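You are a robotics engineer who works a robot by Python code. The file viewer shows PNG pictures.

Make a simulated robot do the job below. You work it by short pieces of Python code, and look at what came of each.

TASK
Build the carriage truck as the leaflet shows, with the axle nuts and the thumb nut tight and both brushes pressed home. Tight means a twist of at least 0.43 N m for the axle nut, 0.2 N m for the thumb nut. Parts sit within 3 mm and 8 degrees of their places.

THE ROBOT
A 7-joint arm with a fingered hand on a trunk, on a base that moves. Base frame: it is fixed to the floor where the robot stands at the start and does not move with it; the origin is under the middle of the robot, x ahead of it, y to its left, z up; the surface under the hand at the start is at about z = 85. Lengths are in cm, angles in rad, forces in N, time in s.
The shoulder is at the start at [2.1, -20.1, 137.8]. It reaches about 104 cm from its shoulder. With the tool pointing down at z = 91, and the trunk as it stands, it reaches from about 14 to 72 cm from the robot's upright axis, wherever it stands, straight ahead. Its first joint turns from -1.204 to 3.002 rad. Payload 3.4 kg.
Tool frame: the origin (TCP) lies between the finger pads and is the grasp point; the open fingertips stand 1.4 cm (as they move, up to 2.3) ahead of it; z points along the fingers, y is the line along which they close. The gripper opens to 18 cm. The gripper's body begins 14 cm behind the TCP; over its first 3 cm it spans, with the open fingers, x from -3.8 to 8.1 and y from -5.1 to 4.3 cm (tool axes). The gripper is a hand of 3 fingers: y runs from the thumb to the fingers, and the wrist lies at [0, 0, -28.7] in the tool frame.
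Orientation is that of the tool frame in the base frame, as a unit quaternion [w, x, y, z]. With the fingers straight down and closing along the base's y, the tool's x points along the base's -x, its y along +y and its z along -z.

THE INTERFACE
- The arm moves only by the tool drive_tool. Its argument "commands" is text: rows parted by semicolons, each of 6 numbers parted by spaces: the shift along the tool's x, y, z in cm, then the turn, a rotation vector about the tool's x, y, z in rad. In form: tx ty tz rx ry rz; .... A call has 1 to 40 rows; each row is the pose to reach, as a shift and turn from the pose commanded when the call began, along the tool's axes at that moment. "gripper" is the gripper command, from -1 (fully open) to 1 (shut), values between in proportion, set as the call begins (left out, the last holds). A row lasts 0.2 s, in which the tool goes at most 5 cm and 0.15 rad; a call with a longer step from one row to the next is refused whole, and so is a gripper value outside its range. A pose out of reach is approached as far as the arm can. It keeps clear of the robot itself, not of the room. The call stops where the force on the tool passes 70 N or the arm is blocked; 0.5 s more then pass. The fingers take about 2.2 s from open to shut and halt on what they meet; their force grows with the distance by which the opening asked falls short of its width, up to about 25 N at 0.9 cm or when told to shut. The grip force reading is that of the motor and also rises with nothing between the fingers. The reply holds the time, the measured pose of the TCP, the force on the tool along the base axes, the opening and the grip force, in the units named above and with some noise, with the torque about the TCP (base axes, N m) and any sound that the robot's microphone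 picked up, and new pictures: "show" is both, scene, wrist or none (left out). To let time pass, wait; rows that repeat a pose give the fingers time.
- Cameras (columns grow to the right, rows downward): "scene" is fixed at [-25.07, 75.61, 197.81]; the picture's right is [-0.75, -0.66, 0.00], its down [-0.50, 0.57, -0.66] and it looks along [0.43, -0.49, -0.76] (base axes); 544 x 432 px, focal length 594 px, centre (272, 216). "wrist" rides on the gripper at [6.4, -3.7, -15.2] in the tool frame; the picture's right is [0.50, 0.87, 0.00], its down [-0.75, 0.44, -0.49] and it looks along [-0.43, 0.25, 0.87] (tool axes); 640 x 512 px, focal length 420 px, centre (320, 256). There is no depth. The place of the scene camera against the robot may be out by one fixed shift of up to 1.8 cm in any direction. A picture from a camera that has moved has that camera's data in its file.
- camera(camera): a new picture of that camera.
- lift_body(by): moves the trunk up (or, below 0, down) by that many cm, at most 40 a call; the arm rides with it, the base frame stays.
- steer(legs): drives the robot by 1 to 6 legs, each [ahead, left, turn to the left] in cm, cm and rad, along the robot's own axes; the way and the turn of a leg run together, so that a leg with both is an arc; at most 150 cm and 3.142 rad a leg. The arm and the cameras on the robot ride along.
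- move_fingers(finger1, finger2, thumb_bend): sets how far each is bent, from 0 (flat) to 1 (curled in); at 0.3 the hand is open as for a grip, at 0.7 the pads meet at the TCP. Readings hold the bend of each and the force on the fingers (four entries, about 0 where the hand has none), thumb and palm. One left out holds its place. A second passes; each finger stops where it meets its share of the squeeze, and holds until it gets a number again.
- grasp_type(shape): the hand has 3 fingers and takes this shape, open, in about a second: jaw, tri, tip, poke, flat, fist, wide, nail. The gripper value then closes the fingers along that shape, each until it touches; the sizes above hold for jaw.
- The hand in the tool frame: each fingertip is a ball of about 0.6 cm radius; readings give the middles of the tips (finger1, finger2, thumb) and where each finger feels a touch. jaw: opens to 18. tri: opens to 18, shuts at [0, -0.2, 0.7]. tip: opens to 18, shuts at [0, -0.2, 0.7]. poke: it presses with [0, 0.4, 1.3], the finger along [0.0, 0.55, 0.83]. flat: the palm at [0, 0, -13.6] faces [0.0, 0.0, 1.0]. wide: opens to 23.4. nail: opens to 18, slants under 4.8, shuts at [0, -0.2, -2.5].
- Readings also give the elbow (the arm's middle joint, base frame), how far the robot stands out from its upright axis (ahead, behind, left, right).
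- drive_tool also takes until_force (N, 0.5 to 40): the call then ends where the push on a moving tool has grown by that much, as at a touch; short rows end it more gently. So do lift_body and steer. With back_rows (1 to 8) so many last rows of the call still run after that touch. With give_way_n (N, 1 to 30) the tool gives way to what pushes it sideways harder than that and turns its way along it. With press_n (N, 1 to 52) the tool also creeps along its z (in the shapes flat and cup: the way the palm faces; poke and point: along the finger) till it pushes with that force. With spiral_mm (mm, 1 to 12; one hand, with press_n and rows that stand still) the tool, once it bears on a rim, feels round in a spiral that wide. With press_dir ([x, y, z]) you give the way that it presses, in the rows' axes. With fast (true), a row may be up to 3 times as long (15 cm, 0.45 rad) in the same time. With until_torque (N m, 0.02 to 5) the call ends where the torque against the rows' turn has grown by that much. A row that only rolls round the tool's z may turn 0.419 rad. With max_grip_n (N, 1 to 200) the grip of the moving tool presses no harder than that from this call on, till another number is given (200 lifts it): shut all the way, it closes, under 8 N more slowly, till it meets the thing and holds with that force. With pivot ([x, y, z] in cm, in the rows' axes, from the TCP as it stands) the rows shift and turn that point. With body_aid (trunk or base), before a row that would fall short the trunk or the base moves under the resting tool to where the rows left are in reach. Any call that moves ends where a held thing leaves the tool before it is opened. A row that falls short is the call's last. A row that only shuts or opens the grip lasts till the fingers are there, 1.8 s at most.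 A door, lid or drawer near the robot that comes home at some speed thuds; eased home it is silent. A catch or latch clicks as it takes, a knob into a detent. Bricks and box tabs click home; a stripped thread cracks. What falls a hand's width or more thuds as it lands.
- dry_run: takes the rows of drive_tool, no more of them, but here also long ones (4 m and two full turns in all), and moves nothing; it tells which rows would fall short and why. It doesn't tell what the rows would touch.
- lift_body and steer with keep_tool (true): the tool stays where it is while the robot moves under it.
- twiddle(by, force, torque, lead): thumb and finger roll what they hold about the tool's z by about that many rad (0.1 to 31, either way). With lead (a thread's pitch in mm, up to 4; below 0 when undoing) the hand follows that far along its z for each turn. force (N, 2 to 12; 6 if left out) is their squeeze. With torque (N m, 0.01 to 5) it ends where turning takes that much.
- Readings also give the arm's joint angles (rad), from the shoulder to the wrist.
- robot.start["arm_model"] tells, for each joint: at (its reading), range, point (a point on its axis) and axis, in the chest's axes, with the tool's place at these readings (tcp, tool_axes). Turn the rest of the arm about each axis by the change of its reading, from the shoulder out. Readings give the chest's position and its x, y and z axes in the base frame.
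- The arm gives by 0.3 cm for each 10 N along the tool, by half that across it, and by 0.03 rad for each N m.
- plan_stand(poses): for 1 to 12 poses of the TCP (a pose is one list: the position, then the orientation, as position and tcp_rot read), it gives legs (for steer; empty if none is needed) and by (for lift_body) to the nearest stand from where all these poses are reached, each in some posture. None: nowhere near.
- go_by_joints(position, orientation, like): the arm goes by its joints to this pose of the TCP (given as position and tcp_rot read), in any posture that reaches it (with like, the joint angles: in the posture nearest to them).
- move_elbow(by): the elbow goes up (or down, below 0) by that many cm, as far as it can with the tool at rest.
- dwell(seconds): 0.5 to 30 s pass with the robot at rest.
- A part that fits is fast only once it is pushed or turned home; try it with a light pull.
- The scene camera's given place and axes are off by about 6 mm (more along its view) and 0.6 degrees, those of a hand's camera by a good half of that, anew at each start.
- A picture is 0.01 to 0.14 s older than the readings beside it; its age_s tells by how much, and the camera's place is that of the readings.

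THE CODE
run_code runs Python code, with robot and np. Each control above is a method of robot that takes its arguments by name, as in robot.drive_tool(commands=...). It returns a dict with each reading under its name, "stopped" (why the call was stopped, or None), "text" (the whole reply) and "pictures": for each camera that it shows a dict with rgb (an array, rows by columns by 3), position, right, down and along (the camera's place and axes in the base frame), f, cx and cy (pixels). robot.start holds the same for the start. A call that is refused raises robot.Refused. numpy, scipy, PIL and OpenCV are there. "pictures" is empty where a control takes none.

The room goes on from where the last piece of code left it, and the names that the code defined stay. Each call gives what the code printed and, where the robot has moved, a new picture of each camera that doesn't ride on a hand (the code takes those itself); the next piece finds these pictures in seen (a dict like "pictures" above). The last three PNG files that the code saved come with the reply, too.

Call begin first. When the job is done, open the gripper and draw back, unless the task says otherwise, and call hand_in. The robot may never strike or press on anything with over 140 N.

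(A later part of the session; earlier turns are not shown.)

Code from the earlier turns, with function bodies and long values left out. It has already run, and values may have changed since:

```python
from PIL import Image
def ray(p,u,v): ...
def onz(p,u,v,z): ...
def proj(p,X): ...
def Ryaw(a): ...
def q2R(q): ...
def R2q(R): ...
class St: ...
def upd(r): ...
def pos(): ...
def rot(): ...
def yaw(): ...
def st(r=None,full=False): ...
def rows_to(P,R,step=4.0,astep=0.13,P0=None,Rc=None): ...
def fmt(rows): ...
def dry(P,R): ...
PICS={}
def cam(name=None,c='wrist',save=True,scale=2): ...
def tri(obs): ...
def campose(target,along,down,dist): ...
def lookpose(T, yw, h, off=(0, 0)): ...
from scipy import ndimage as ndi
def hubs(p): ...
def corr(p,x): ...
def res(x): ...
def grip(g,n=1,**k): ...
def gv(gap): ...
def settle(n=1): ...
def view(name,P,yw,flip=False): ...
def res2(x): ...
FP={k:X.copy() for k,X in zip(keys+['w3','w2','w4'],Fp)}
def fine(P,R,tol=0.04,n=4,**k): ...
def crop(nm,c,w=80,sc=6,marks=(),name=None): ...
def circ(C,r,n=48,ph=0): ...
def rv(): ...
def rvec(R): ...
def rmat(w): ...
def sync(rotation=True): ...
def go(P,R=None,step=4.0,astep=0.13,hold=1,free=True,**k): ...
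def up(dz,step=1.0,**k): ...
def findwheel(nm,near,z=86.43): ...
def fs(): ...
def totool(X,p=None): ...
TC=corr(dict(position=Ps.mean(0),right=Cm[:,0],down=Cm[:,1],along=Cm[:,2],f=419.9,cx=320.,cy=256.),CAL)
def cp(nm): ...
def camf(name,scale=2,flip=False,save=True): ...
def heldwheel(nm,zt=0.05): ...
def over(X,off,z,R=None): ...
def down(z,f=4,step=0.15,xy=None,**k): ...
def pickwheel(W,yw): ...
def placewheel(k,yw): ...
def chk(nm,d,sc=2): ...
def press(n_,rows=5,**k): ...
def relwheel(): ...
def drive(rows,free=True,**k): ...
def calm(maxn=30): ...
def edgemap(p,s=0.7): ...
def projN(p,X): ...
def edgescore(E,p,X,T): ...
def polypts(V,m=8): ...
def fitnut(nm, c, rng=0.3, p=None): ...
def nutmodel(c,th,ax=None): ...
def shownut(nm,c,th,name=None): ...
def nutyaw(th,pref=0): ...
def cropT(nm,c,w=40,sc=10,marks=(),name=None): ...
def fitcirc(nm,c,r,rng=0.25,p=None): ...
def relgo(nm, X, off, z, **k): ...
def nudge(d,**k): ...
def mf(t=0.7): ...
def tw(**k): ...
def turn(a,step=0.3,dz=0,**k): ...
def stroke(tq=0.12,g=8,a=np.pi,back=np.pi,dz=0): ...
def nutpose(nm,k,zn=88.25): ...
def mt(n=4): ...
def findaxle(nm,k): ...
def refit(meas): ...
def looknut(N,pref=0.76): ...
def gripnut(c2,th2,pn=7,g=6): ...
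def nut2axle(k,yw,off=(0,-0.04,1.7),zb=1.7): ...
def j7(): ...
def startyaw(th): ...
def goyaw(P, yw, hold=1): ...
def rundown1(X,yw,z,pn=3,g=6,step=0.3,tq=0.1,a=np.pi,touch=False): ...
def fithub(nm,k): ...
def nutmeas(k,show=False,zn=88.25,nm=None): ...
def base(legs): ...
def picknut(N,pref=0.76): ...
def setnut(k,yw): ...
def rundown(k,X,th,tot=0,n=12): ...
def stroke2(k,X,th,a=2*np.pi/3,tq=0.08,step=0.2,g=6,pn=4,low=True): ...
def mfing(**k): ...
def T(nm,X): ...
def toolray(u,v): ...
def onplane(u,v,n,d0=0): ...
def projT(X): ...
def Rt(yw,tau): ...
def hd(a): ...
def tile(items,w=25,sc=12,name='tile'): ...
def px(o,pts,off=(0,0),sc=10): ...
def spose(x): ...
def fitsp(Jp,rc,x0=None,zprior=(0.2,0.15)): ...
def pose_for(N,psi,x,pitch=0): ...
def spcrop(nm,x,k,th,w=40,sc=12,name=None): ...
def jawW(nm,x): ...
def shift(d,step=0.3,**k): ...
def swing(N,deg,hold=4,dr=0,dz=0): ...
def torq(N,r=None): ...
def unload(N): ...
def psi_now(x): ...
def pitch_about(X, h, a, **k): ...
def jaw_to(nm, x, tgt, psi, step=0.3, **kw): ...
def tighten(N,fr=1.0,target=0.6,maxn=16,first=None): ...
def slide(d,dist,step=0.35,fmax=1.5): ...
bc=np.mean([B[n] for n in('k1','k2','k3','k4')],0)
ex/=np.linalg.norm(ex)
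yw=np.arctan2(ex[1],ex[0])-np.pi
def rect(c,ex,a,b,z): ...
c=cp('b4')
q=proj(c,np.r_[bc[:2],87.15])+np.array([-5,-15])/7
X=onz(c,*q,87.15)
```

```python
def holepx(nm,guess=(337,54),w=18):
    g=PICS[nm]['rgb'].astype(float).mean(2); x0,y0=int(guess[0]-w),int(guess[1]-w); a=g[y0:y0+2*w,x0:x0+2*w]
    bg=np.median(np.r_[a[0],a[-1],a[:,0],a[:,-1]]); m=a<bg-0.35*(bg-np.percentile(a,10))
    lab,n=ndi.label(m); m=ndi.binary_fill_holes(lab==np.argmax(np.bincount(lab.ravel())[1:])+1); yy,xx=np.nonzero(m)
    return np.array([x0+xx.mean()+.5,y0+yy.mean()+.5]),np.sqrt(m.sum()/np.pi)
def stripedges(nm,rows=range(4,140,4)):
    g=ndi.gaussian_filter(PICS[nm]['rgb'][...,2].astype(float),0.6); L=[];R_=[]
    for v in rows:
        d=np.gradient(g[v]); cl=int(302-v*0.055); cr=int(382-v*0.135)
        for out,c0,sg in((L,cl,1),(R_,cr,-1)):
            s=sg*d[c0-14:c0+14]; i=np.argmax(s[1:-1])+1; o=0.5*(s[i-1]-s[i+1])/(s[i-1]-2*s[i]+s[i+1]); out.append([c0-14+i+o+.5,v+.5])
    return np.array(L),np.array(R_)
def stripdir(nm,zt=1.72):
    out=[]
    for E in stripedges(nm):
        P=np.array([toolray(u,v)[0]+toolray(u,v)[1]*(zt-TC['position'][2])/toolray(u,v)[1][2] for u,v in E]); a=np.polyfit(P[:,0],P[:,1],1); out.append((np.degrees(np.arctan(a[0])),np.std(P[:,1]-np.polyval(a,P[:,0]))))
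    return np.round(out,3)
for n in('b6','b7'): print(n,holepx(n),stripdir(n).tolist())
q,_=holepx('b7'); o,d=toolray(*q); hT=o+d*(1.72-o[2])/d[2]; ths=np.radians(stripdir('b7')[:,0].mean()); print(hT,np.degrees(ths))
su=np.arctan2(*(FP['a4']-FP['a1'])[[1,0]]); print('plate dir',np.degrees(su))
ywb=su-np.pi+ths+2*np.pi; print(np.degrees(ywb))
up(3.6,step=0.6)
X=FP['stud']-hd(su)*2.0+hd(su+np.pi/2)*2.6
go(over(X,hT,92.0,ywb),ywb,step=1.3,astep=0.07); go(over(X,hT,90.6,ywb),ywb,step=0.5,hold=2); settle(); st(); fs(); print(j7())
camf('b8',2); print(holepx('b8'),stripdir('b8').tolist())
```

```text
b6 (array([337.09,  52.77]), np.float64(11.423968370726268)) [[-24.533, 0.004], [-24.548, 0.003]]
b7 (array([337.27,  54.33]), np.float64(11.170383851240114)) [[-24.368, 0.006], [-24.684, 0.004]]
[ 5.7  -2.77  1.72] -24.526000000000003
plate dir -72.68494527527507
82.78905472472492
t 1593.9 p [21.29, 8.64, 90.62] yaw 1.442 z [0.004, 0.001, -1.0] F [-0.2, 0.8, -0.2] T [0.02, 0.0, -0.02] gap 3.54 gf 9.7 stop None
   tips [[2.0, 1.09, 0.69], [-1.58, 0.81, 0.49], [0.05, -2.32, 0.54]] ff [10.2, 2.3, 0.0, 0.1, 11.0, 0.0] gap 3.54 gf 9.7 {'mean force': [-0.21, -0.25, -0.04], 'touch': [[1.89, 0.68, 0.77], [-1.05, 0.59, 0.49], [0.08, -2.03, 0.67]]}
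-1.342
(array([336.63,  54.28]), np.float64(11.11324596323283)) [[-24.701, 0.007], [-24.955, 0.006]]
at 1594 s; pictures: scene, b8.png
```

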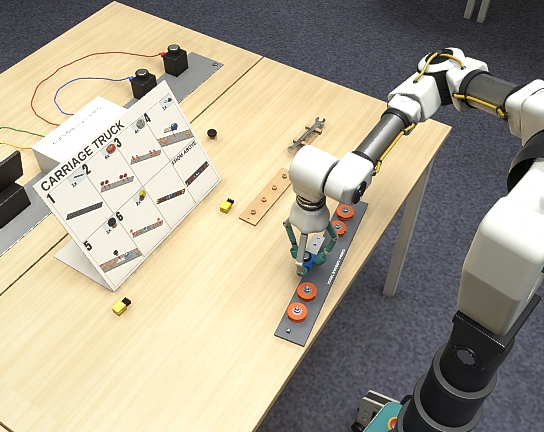

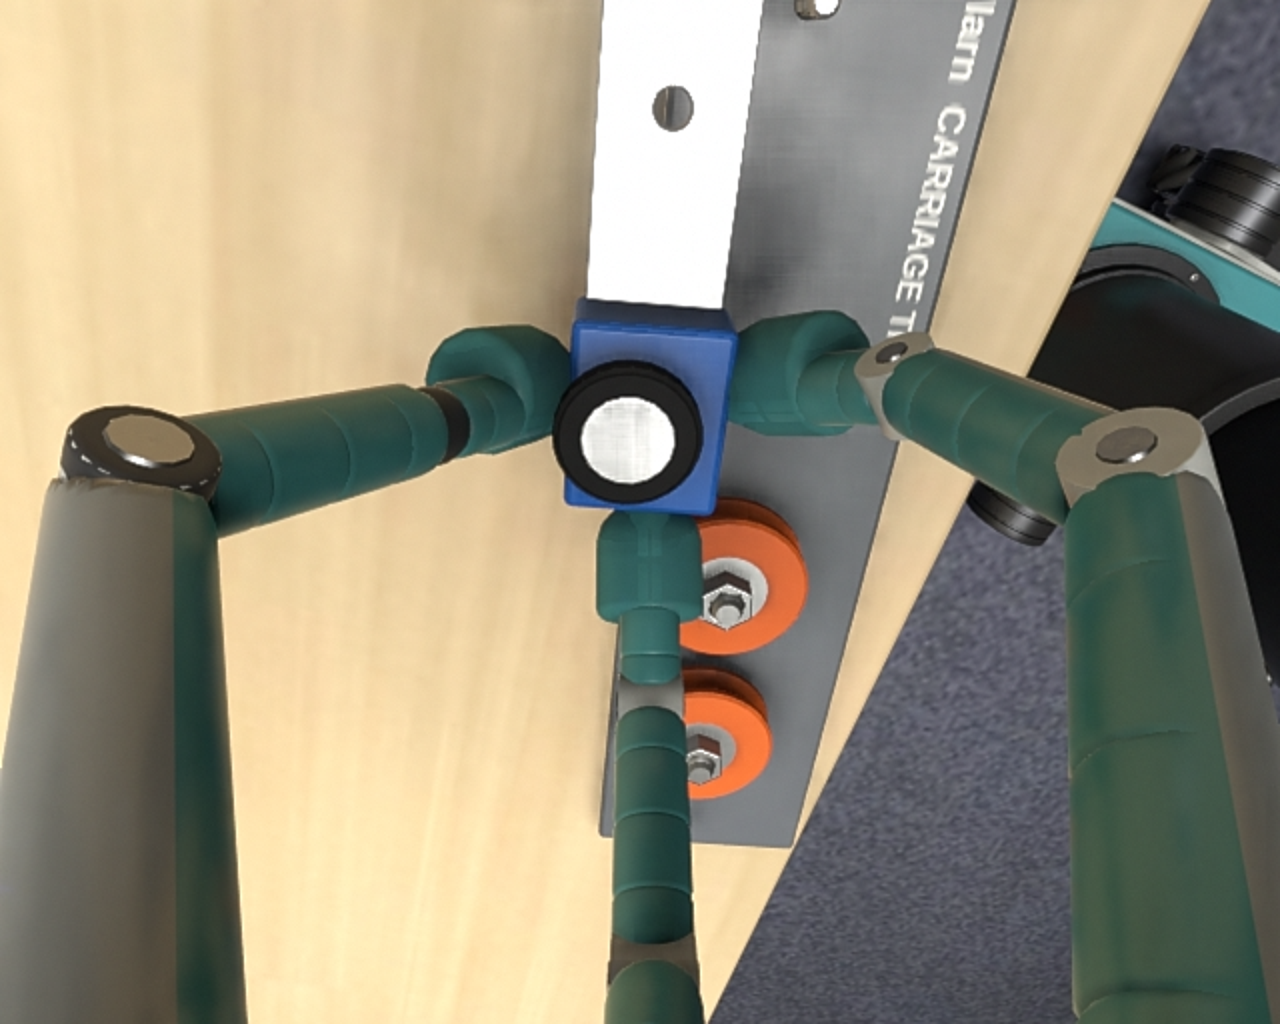

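```python
X=FP['stud']+hd(su)*1.6+hd(su+np.pi/2)*2.4
go(over(X,hT,91.2,ywb),ywb,step=0.8,hold=2); settle(); st()
camf('b9',2); print(holepx('b9'),stripdir('b9').tolist())
crop('b9',(FP['stud']+FP['pin'])/2,w=45,sc=11,marks=[circ(FP['stud'],0.3),circ(FP['pin'],0.28)])
```

```text
t 1595.8 p [22.09, 5.27, 91.38] yaw 1.442 z [0.004, 0.001, -1.0] F [0.6, 0.1, -0.4] T [0.01, 0.02, 0.04] gap 3.54 gf 9.9 stop None
(array([336.6 ,  54.18]), np.float64(11.18462271470208)) [[-24.654, 0.007], [-24.982, 0.006]]
crop b9 origin 346 23 scale 11
at 1596 s; pictures: scene, b9.png, b9_c.png
```

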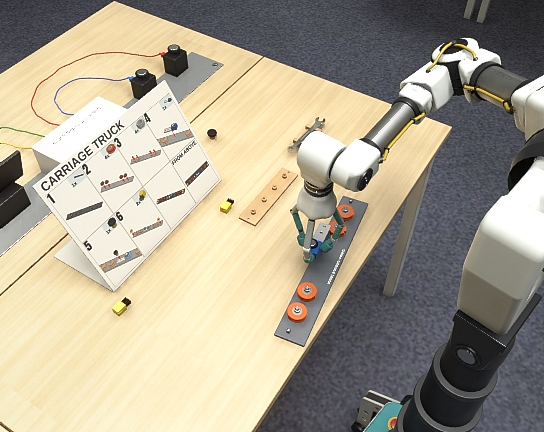

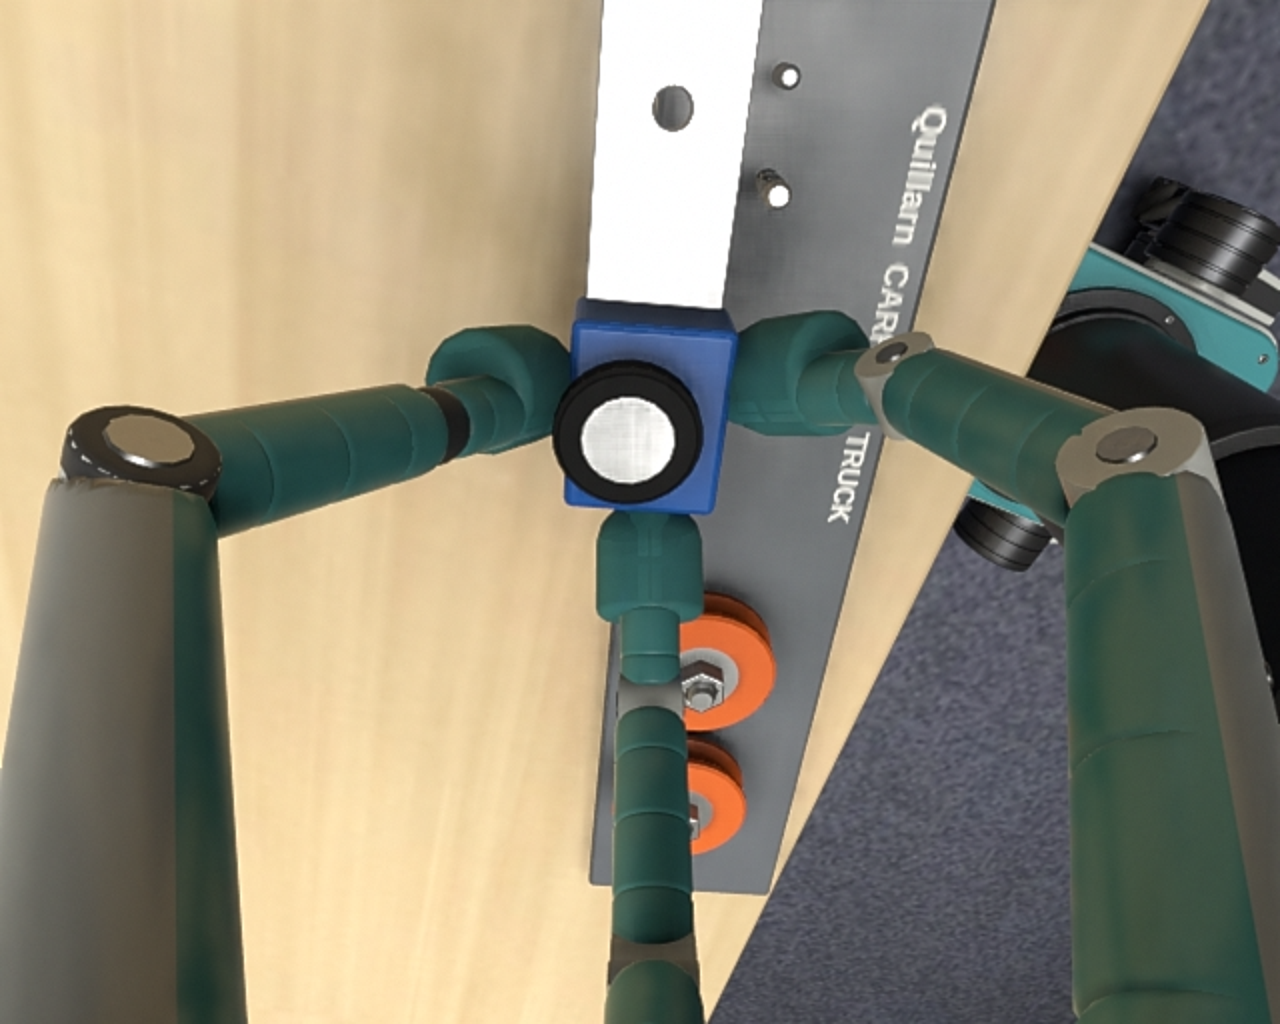

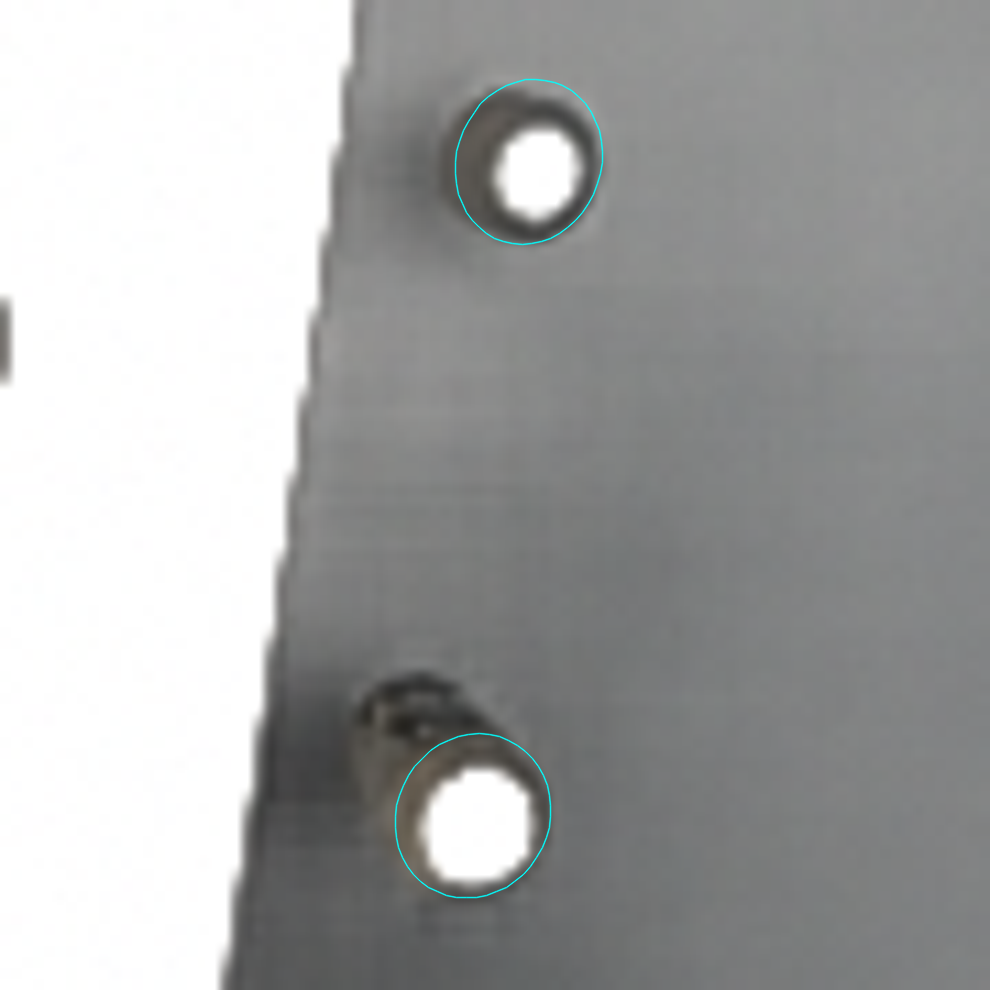

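```python
c=cp('b9'); S=onz(c,346+477/11,23+826/11,87.76); Pn=onz(c,346+537/11,23+172/11,86.74); print(S,Pn,np.linalg.norm((Pn-S)[:2]),np.degrees(np.arctan2(*(Pn-S)[[1,0]])))
FP['stud']=S; FP['pin']=Pn
q,_=holepx('b9'); o,d=toolray(*q); hT=o+d*(1.75-o[2])/d[2]
relgo('b9',S,hT,90.3,step=0.5,hold=2); settle(); st()
camf('b10',2,save=False); crop('b10',q,w=25,sc=18,marks=[circ(S,0.21),circ(PICS['b10']['eP']+PICS['b10']['eR']@hT,0.37)])
```

```text
[21.38  0.06 87.76] [22.05 -2.05 86.74] 2.2125640525622137 -72.35925971974841
t 1598.2 p [19.33, 6.11, 90.18] yaw 1.442 z [0.003, 0.003, -1.0] F [0.0, 0.2, -1.2] T [0.03, -0.02, 0.02] gap 3.55 gf 10.1 stop None
crop b10 origin 312 29 scale 18
at 1598 s; pictures: scene, b10_c.png
```

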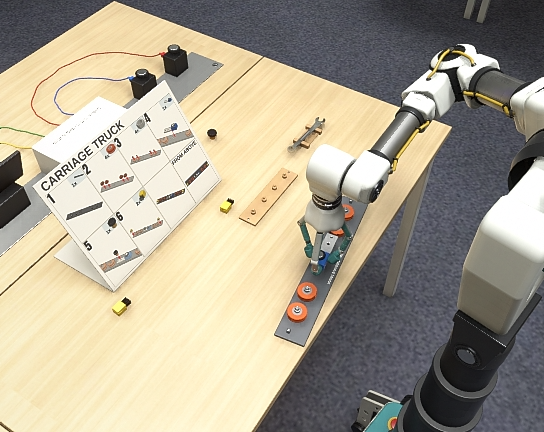

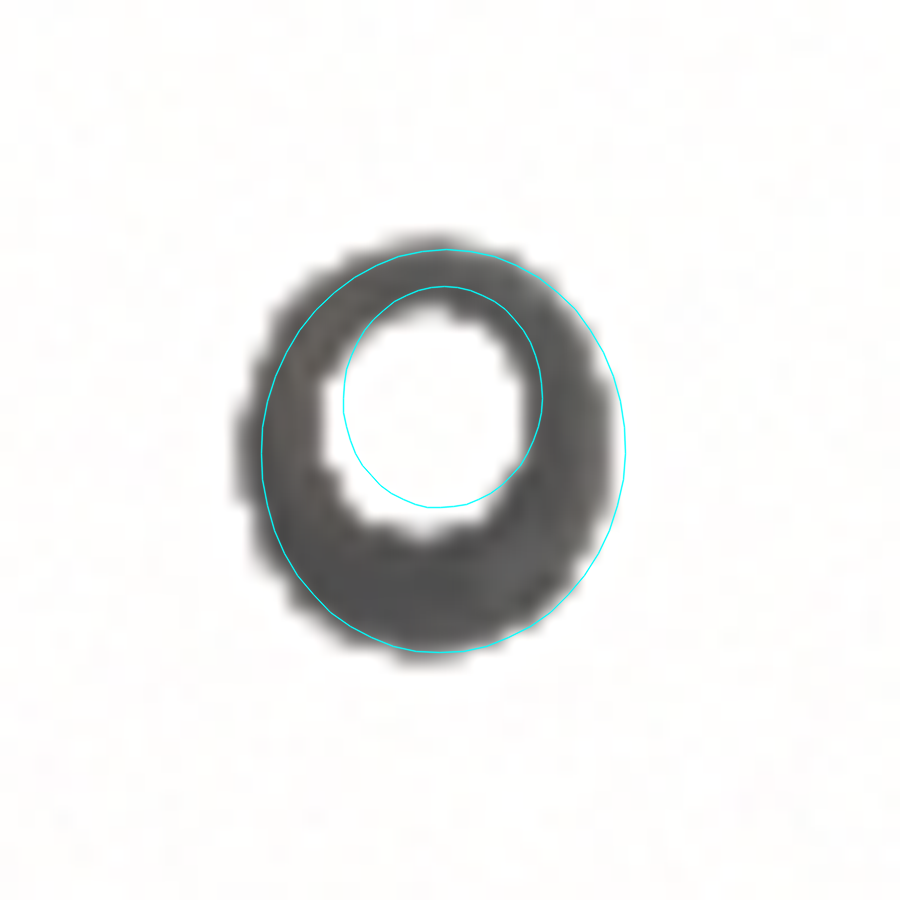

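```python
ims=[]
for i in range(10):
    r=shift([0,0,-0.27],hold=3); F=np.array(r['mean force']); camf('b11',save=False)
    L,R_=stripedges('b11',rows=[6,8,10,12]); print(pos(),F,r['wrist_torque'],'w',round((R_-L)[:,0].mean(),2),'mid',round((R_+L)[:,0].mean()/2,2))
    ims.append(PICS['b11']['rgb'][24:84,307:367])
    if F[2]>0.5 or np.hypot(*F[:2])>2: break
while len(ims)<10: ims.append(ims[-1]*0)
Image.fromarray(np.vstack([np.hstack(ims[:5]),np.hstack(ims[5:])])).resize((1500,600),Image.BICUBIC).save('cmp.png')
camf('b12',2); fs()
```

```text
[19.34  6.   90.02] [-0.27 -0.09 -0.52] [0.01, 0.01, -0.06] w 78.48 mid 339.51
[19.28  6.02 89.58] [-0.17  0.2  -0.01] [0.0, 0.0, 0.03] w 78.39 mid 339.51
[19.46  6.   89.46] [ 0.12  0.09 -0.89] [0.01, 0.02, -0.01] w 78.38 mid 339.49
[19.35  6.09 89.2 ] [ 0.03 -0.28 -0.6 ] [-0.01, 0.0, 0.01] w 78.37 mid 339.45
[19.33  6.1  88.85] [-0.07 -0.4  -0.27] [-0.01, 0.0, -0.03] w 78.79 mid 339.64
[19.37  6.11 88.45] [ 0.11 -0.32 -0.87] [-0.02, 0.02, 0.02] w 78.51 mid 340.24
[19.39  6.11 88.35] [-0.09 -0.19 -0.33] [-0.01, -0.01, 0.01] w 78.49 mid 340.4
[19.34  6.18 87.96] [-0.29 -0.03 -0.32] [-0.03, 0.01, 0.01] w 78.68 mid 340.16
[19.26  6.07 87.89] [ 0.72 -0.81  1.08] [-0.04, -0.02, 0.03] w 79.32 mid 339.85
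   tips [[2.0, 1.09, 0.69], [-1.4, 0.76, 0.51], [0.05, -2.32, 0.54]] ff [10.3, 2.4, 0.0, 0.0, 11.2, 0.0] gap 3.56 gf 9.5 {'mean force': [0.72, -0.81, 1.08], 'touch': [[1.89, 0.67, 0.66], [-0.97, 0.56, 0.59], [0.16, -1.99, 0.59]]}
at 1606 s; pictures: scene, cmp.png, b12.png
```

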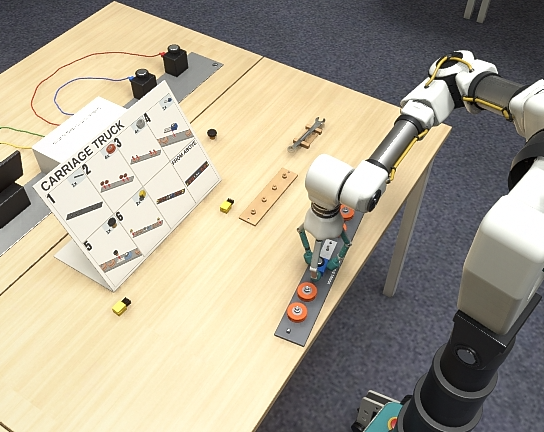

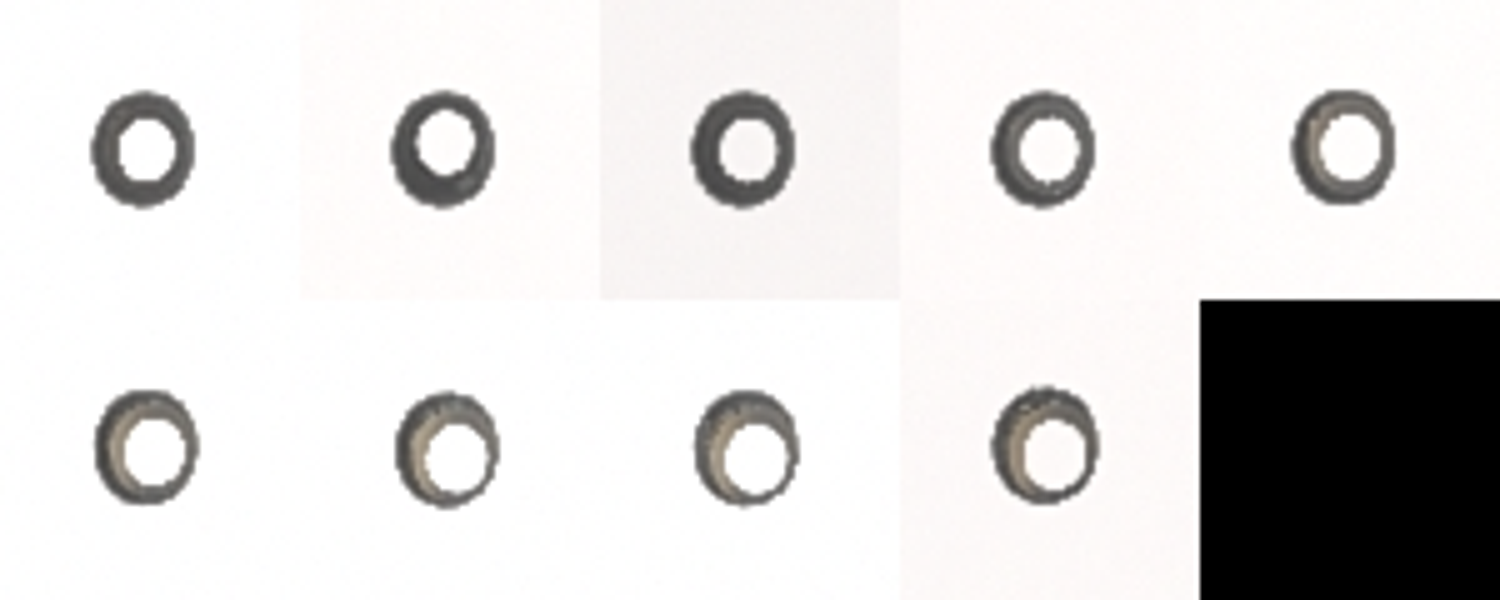

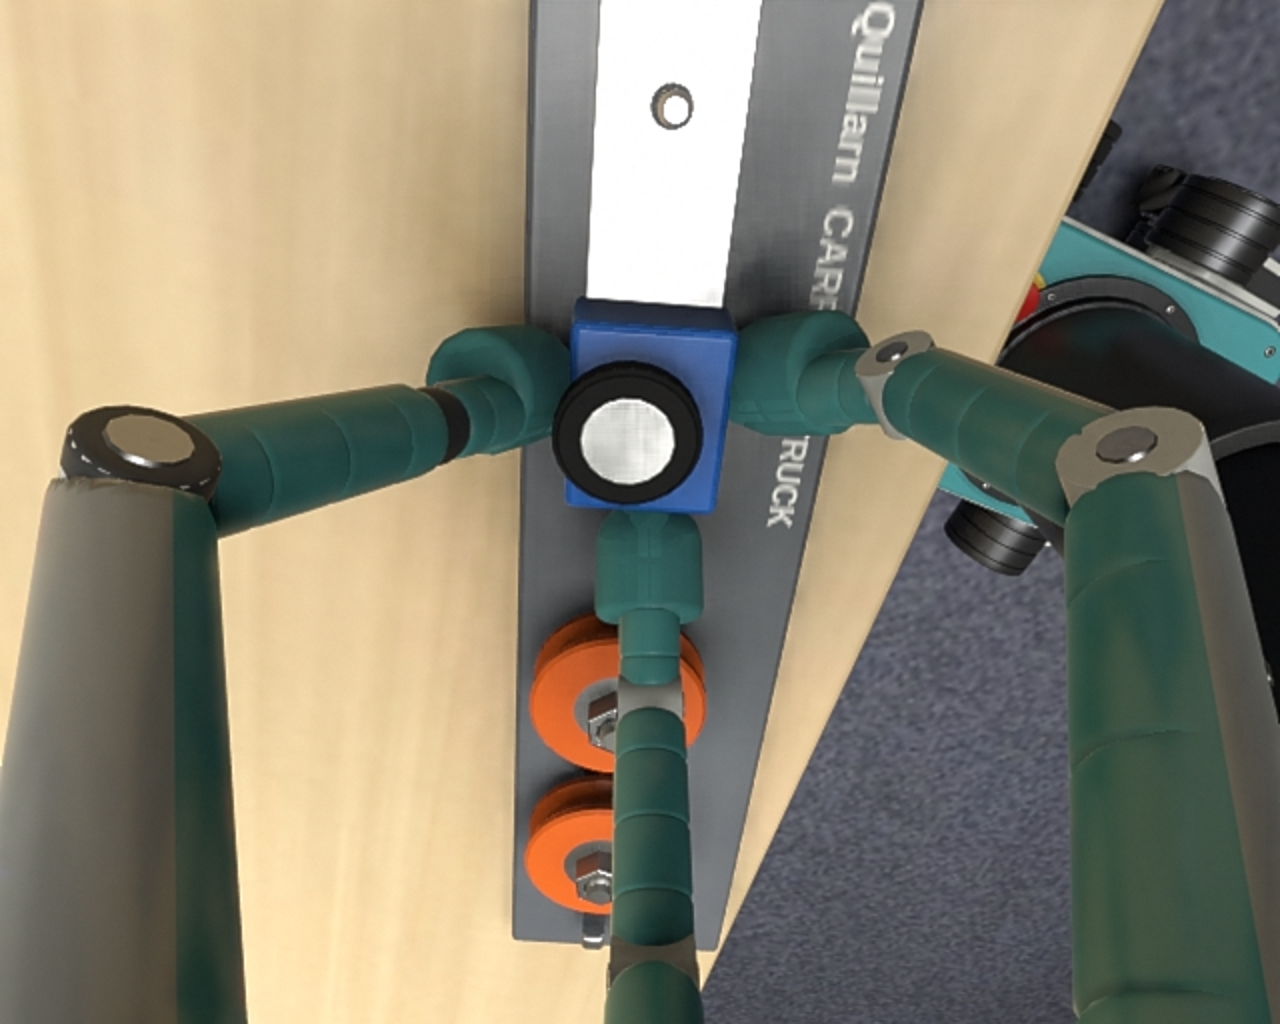

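```python
r=shift([0,0,-0.15],hold=3); print(pos(),r['mean force'],r['wrist_torque'])
grip(gv(5.6),4); fs()
up(3.5,step=0.6)
view('b13',[21.5,1.5,92.5],np.radians(0))
crop('b13',FP['stud']+[0,0,-1],w=60,sc=8)
```

```text
[19.43  6.09 87.74] [0.23, -0.28, 3.2] [-0.08, 0.0, 0.02]
   tips [[3.0, 1.7, 0.69], [-2.88, 1.68, 0.6], [0.02, -3.37, 0.68]] ff [0.0, 0.1, 0.1, 0.0, 0.0, 0.0] gap 5.56 gf 0.1 {'mean force': [-0.17, 0.18, 0.84]}
t 1614.8 p [21.37, 1.53, 92.25] yaw 0.008 z [-0.004, 0.004, -1.0] F [0.2, 0.1, 0.1] T [-0.01, -0.02, -0.02] gap 5.56 gf 0.0 stop None
  j [1.066, 0.705, -1.524, 2.25, 1.096, -1.592, -0.059]
crop b13 origin 238 109 scale 8
at 1615 s; pictures: scene, b13.png, b13_c.png
```

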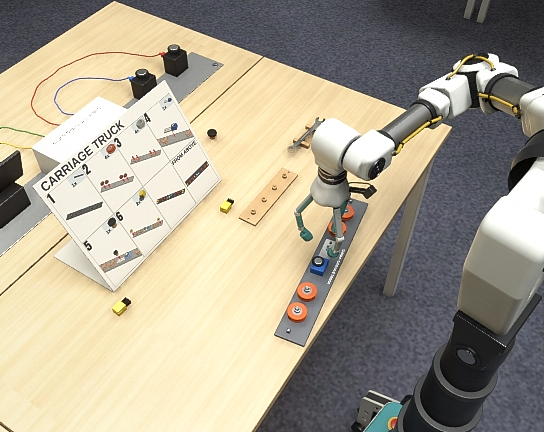

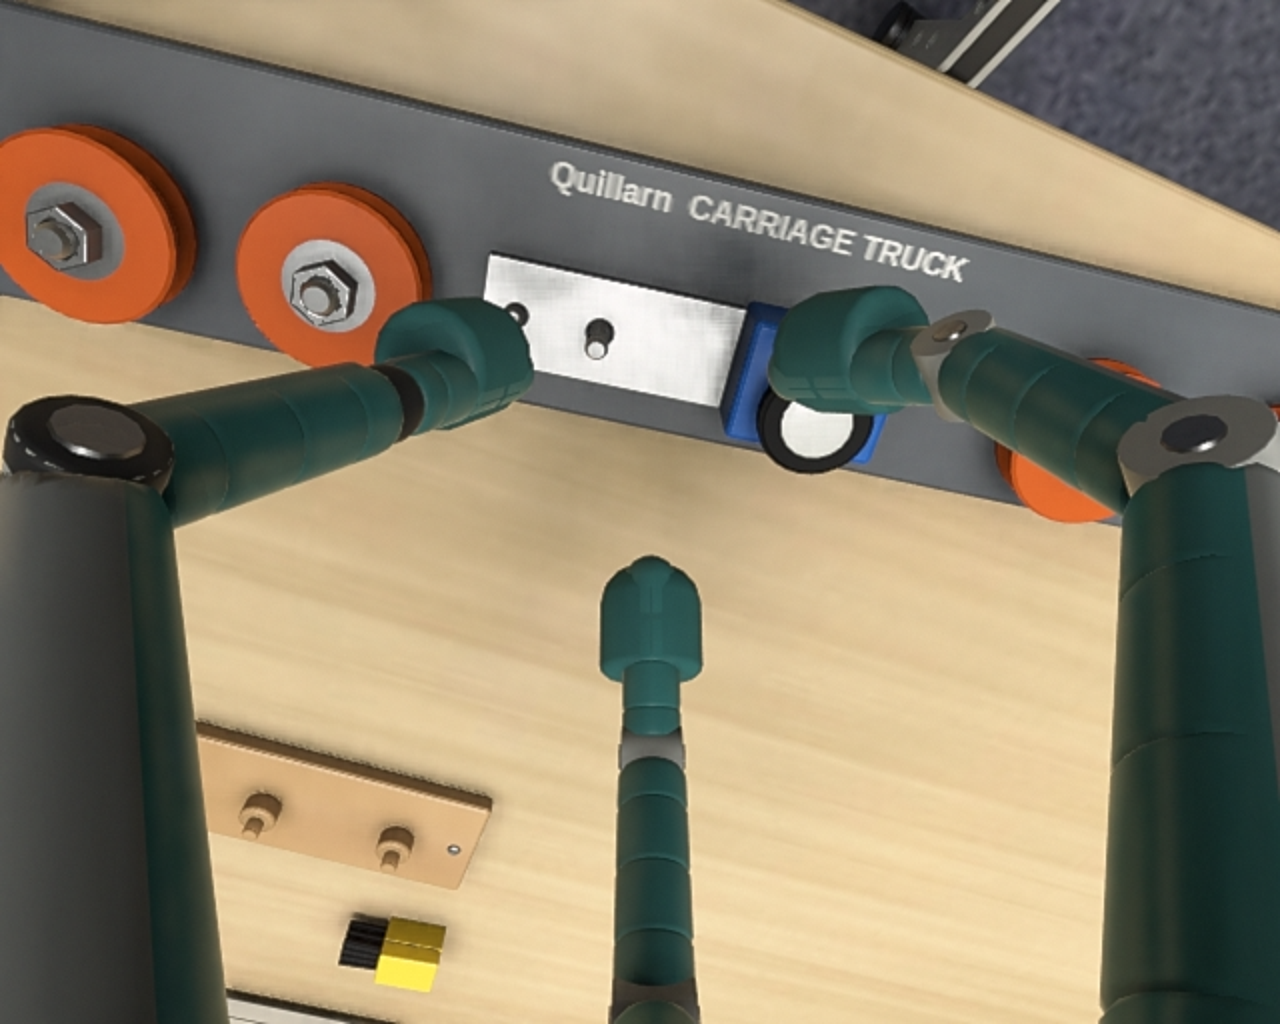

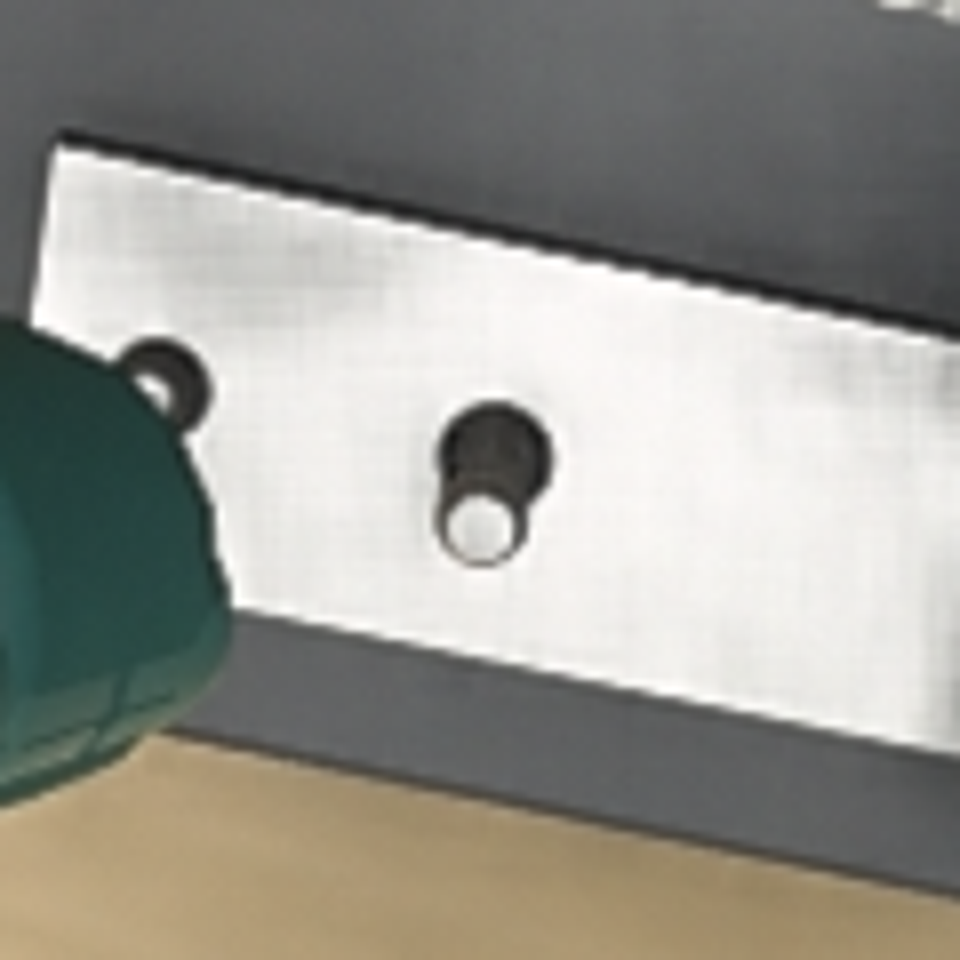

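```python
go([36,-10,99],0.0,step=2)
r=upd(robot.steer(legs=[[4,2,0],[12,-9.7,0]],keep_tool=True)); print(r['stopped']); calm()
dry([71.5,-9.8,87.3],0.0)
go([60,-13,99],0.0,step=2)
view('n1',[69.0,-12.5,92],0.0)
```

```text
None
calm after 3 [-3.38, 2.5, -0.013] [-2.74, 1.8, 136.94]
would fall short: row 5 (row 5: the arm is stretched; short by 0.5 cm and 0.0 rad; the last pose is in reach with the trunk moved by -5.0 cm; with body_aid the robot looks for a place from which the rows are in reach)
fingertips at the last pose, as now bent (base frame): [[68.6, -8.1, 86.7], [74.5, -8.1, 86.7], [71.6, -13.2, 86.7]]
t 1631.2 p [68.93, -12.46, 92.08] yaw -0.000 z [-0.002, -0.002, -1.0] F [0.0, -0.2, 0.1] T [0.0, -0.03, -0.02] gap 5.57 gf 0.0 stop None
  j [1.272, 0.29, -1.428, 0.974, 1.295, -1.457, -0.901]
at 1631 s; pictures: scene, n1.png
```

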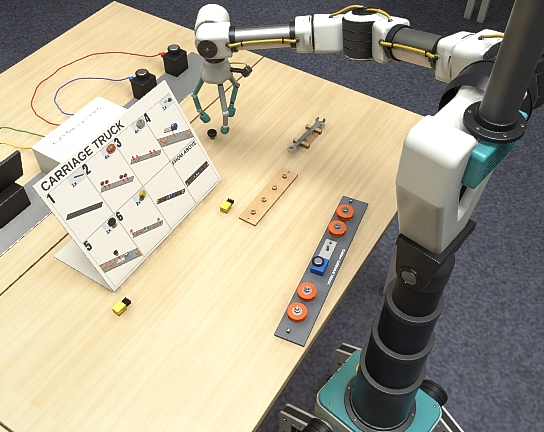

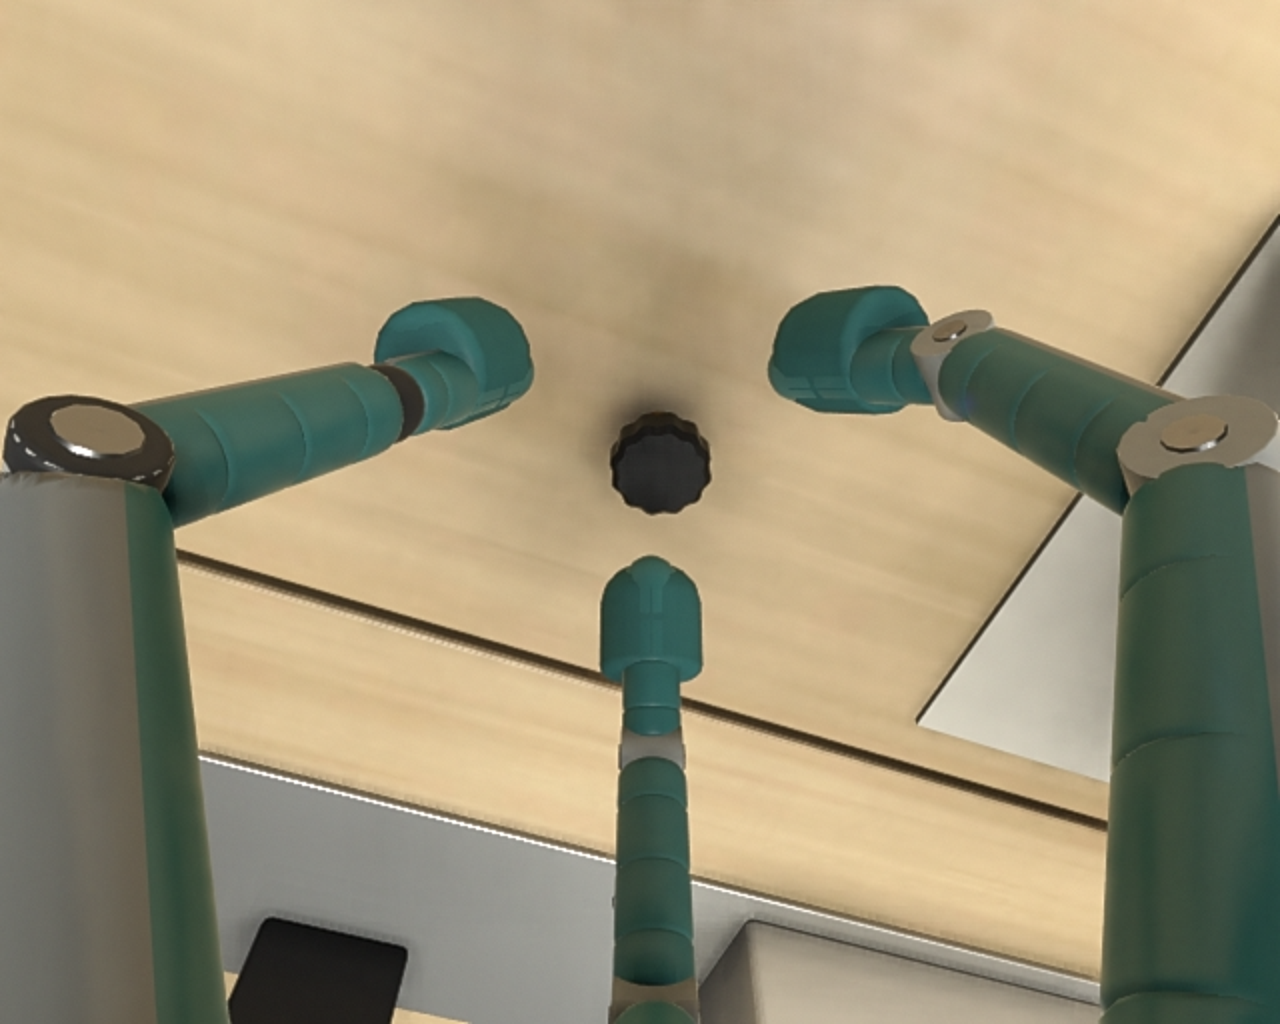

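```python
r=upd(robot.lift_body(by=-7,keep_tool=True)); print(r['stopped']); calm(); st()
view('n2',[61.5,-12.0,89.5],0.0)
tile([('n1',(330,232)),('n2',proj(cp('n2'),[71.3,-10.6,86.3]))],w=37,sc=8)
```

```text
None
calm after 3 [-3.38, 2.5, -0.013] [-2.12, 1.87, 130.1]
t 1635.7 p [68.96, -12.5, 92.12] yaw -0.000 z [-0.002, -0.002, -1.0] F [0.1, 0.6, 0.2] T [0.0, -0.02, 0.0] gap 5.57 gf 0.1 stop None
t 1637.6 p [61.6, -12.02, 89.6] yaw -0.000 z [-0.002, -0.002, -1.0] F [-0.4, 0.9, 0.2] T [0.02, 0.01, 0.02] gap 5.57 gf 0.0 stop None
  j [1.283, 0.522, -1.417, 1.494, 1.307, -1.555, -0.625]
n1 293 195 8
n2 223 310 8
at 1638 s; pictures: scene, n2.png, tile.png
```

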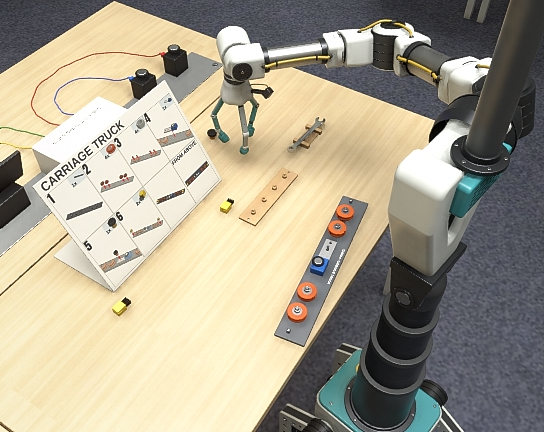

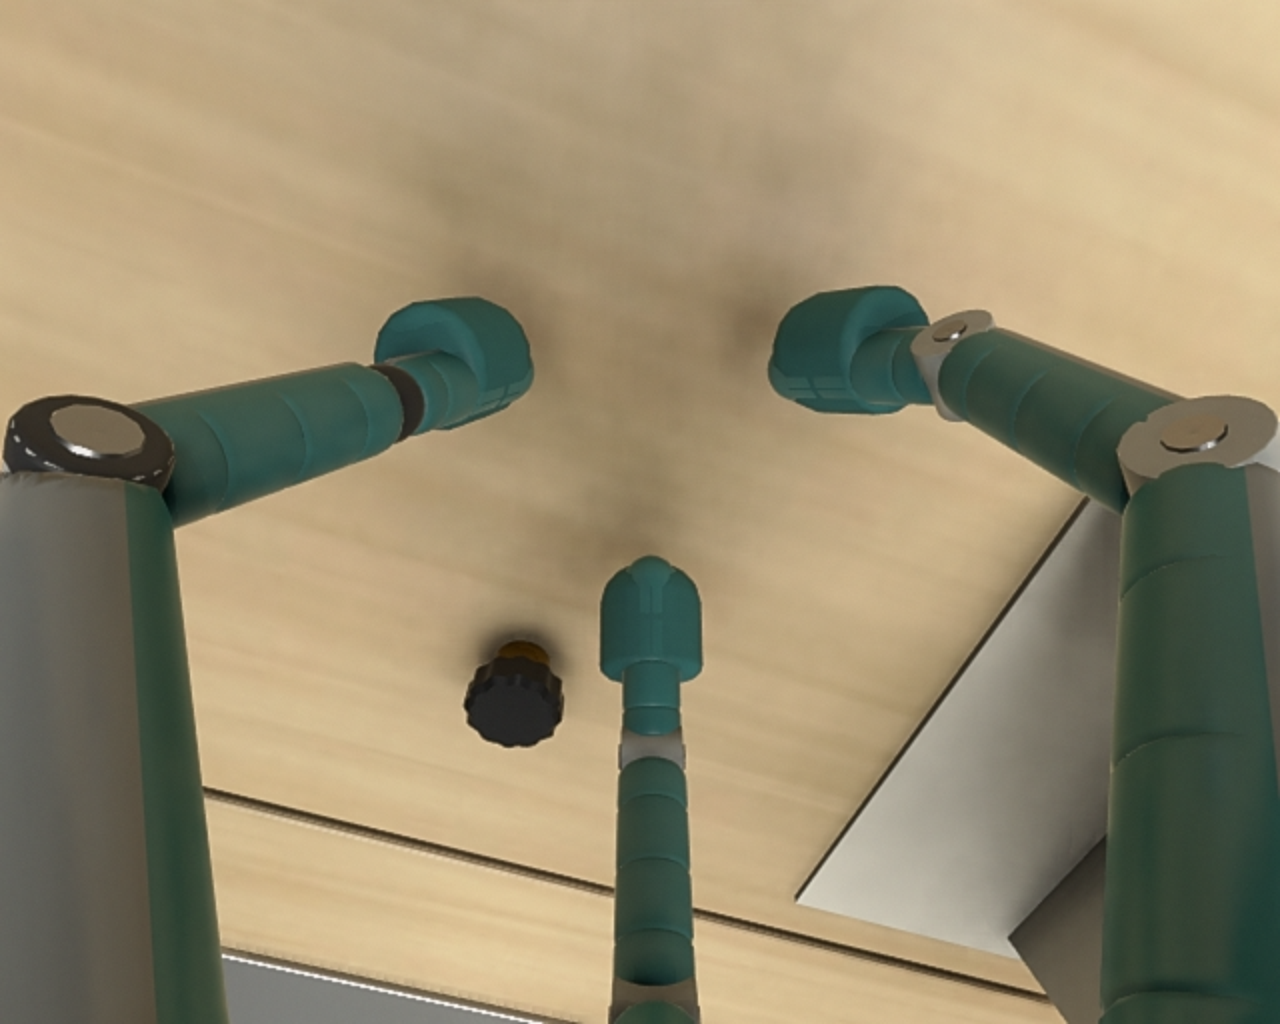

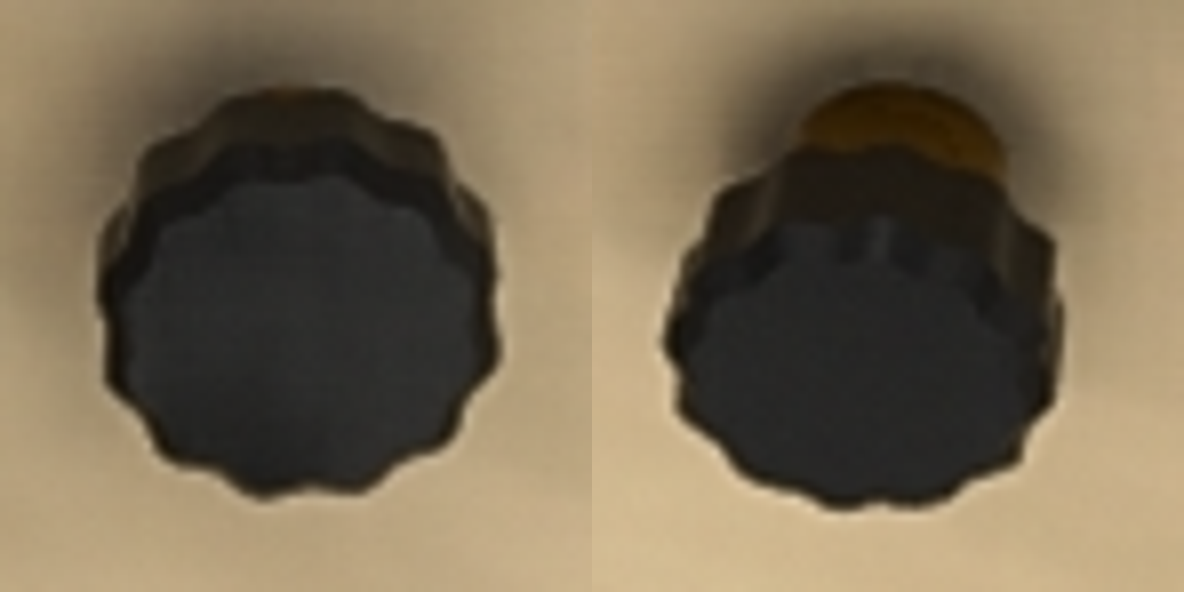

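```python
K,e=tri([(cp('n1'),293+302/8,195+335/8),(cp('n2'),223+266/8,310+380/8)]); print(K,e)
marks=[circ(K,1.2),circ(K-[0,0,0.2],1.35),circ(K-[0,0,1.0],1.35),circ(np.r_[K[:2],85.07],0.75)]
crop('n2',K-[0,0,1],w=37,sc=12,marks=marks); crop('n1',K-[0,0,1],w=37,sc=12,marks=marks)
```

```text
[ 70.86 -10.85  87.68] [0.01, 0.01]
crop n2 origin 222 308 scale 12
crop n1 origin 294 192 scale 12
at 1638 s; pictures: n2_c.png, n1_c.png
```

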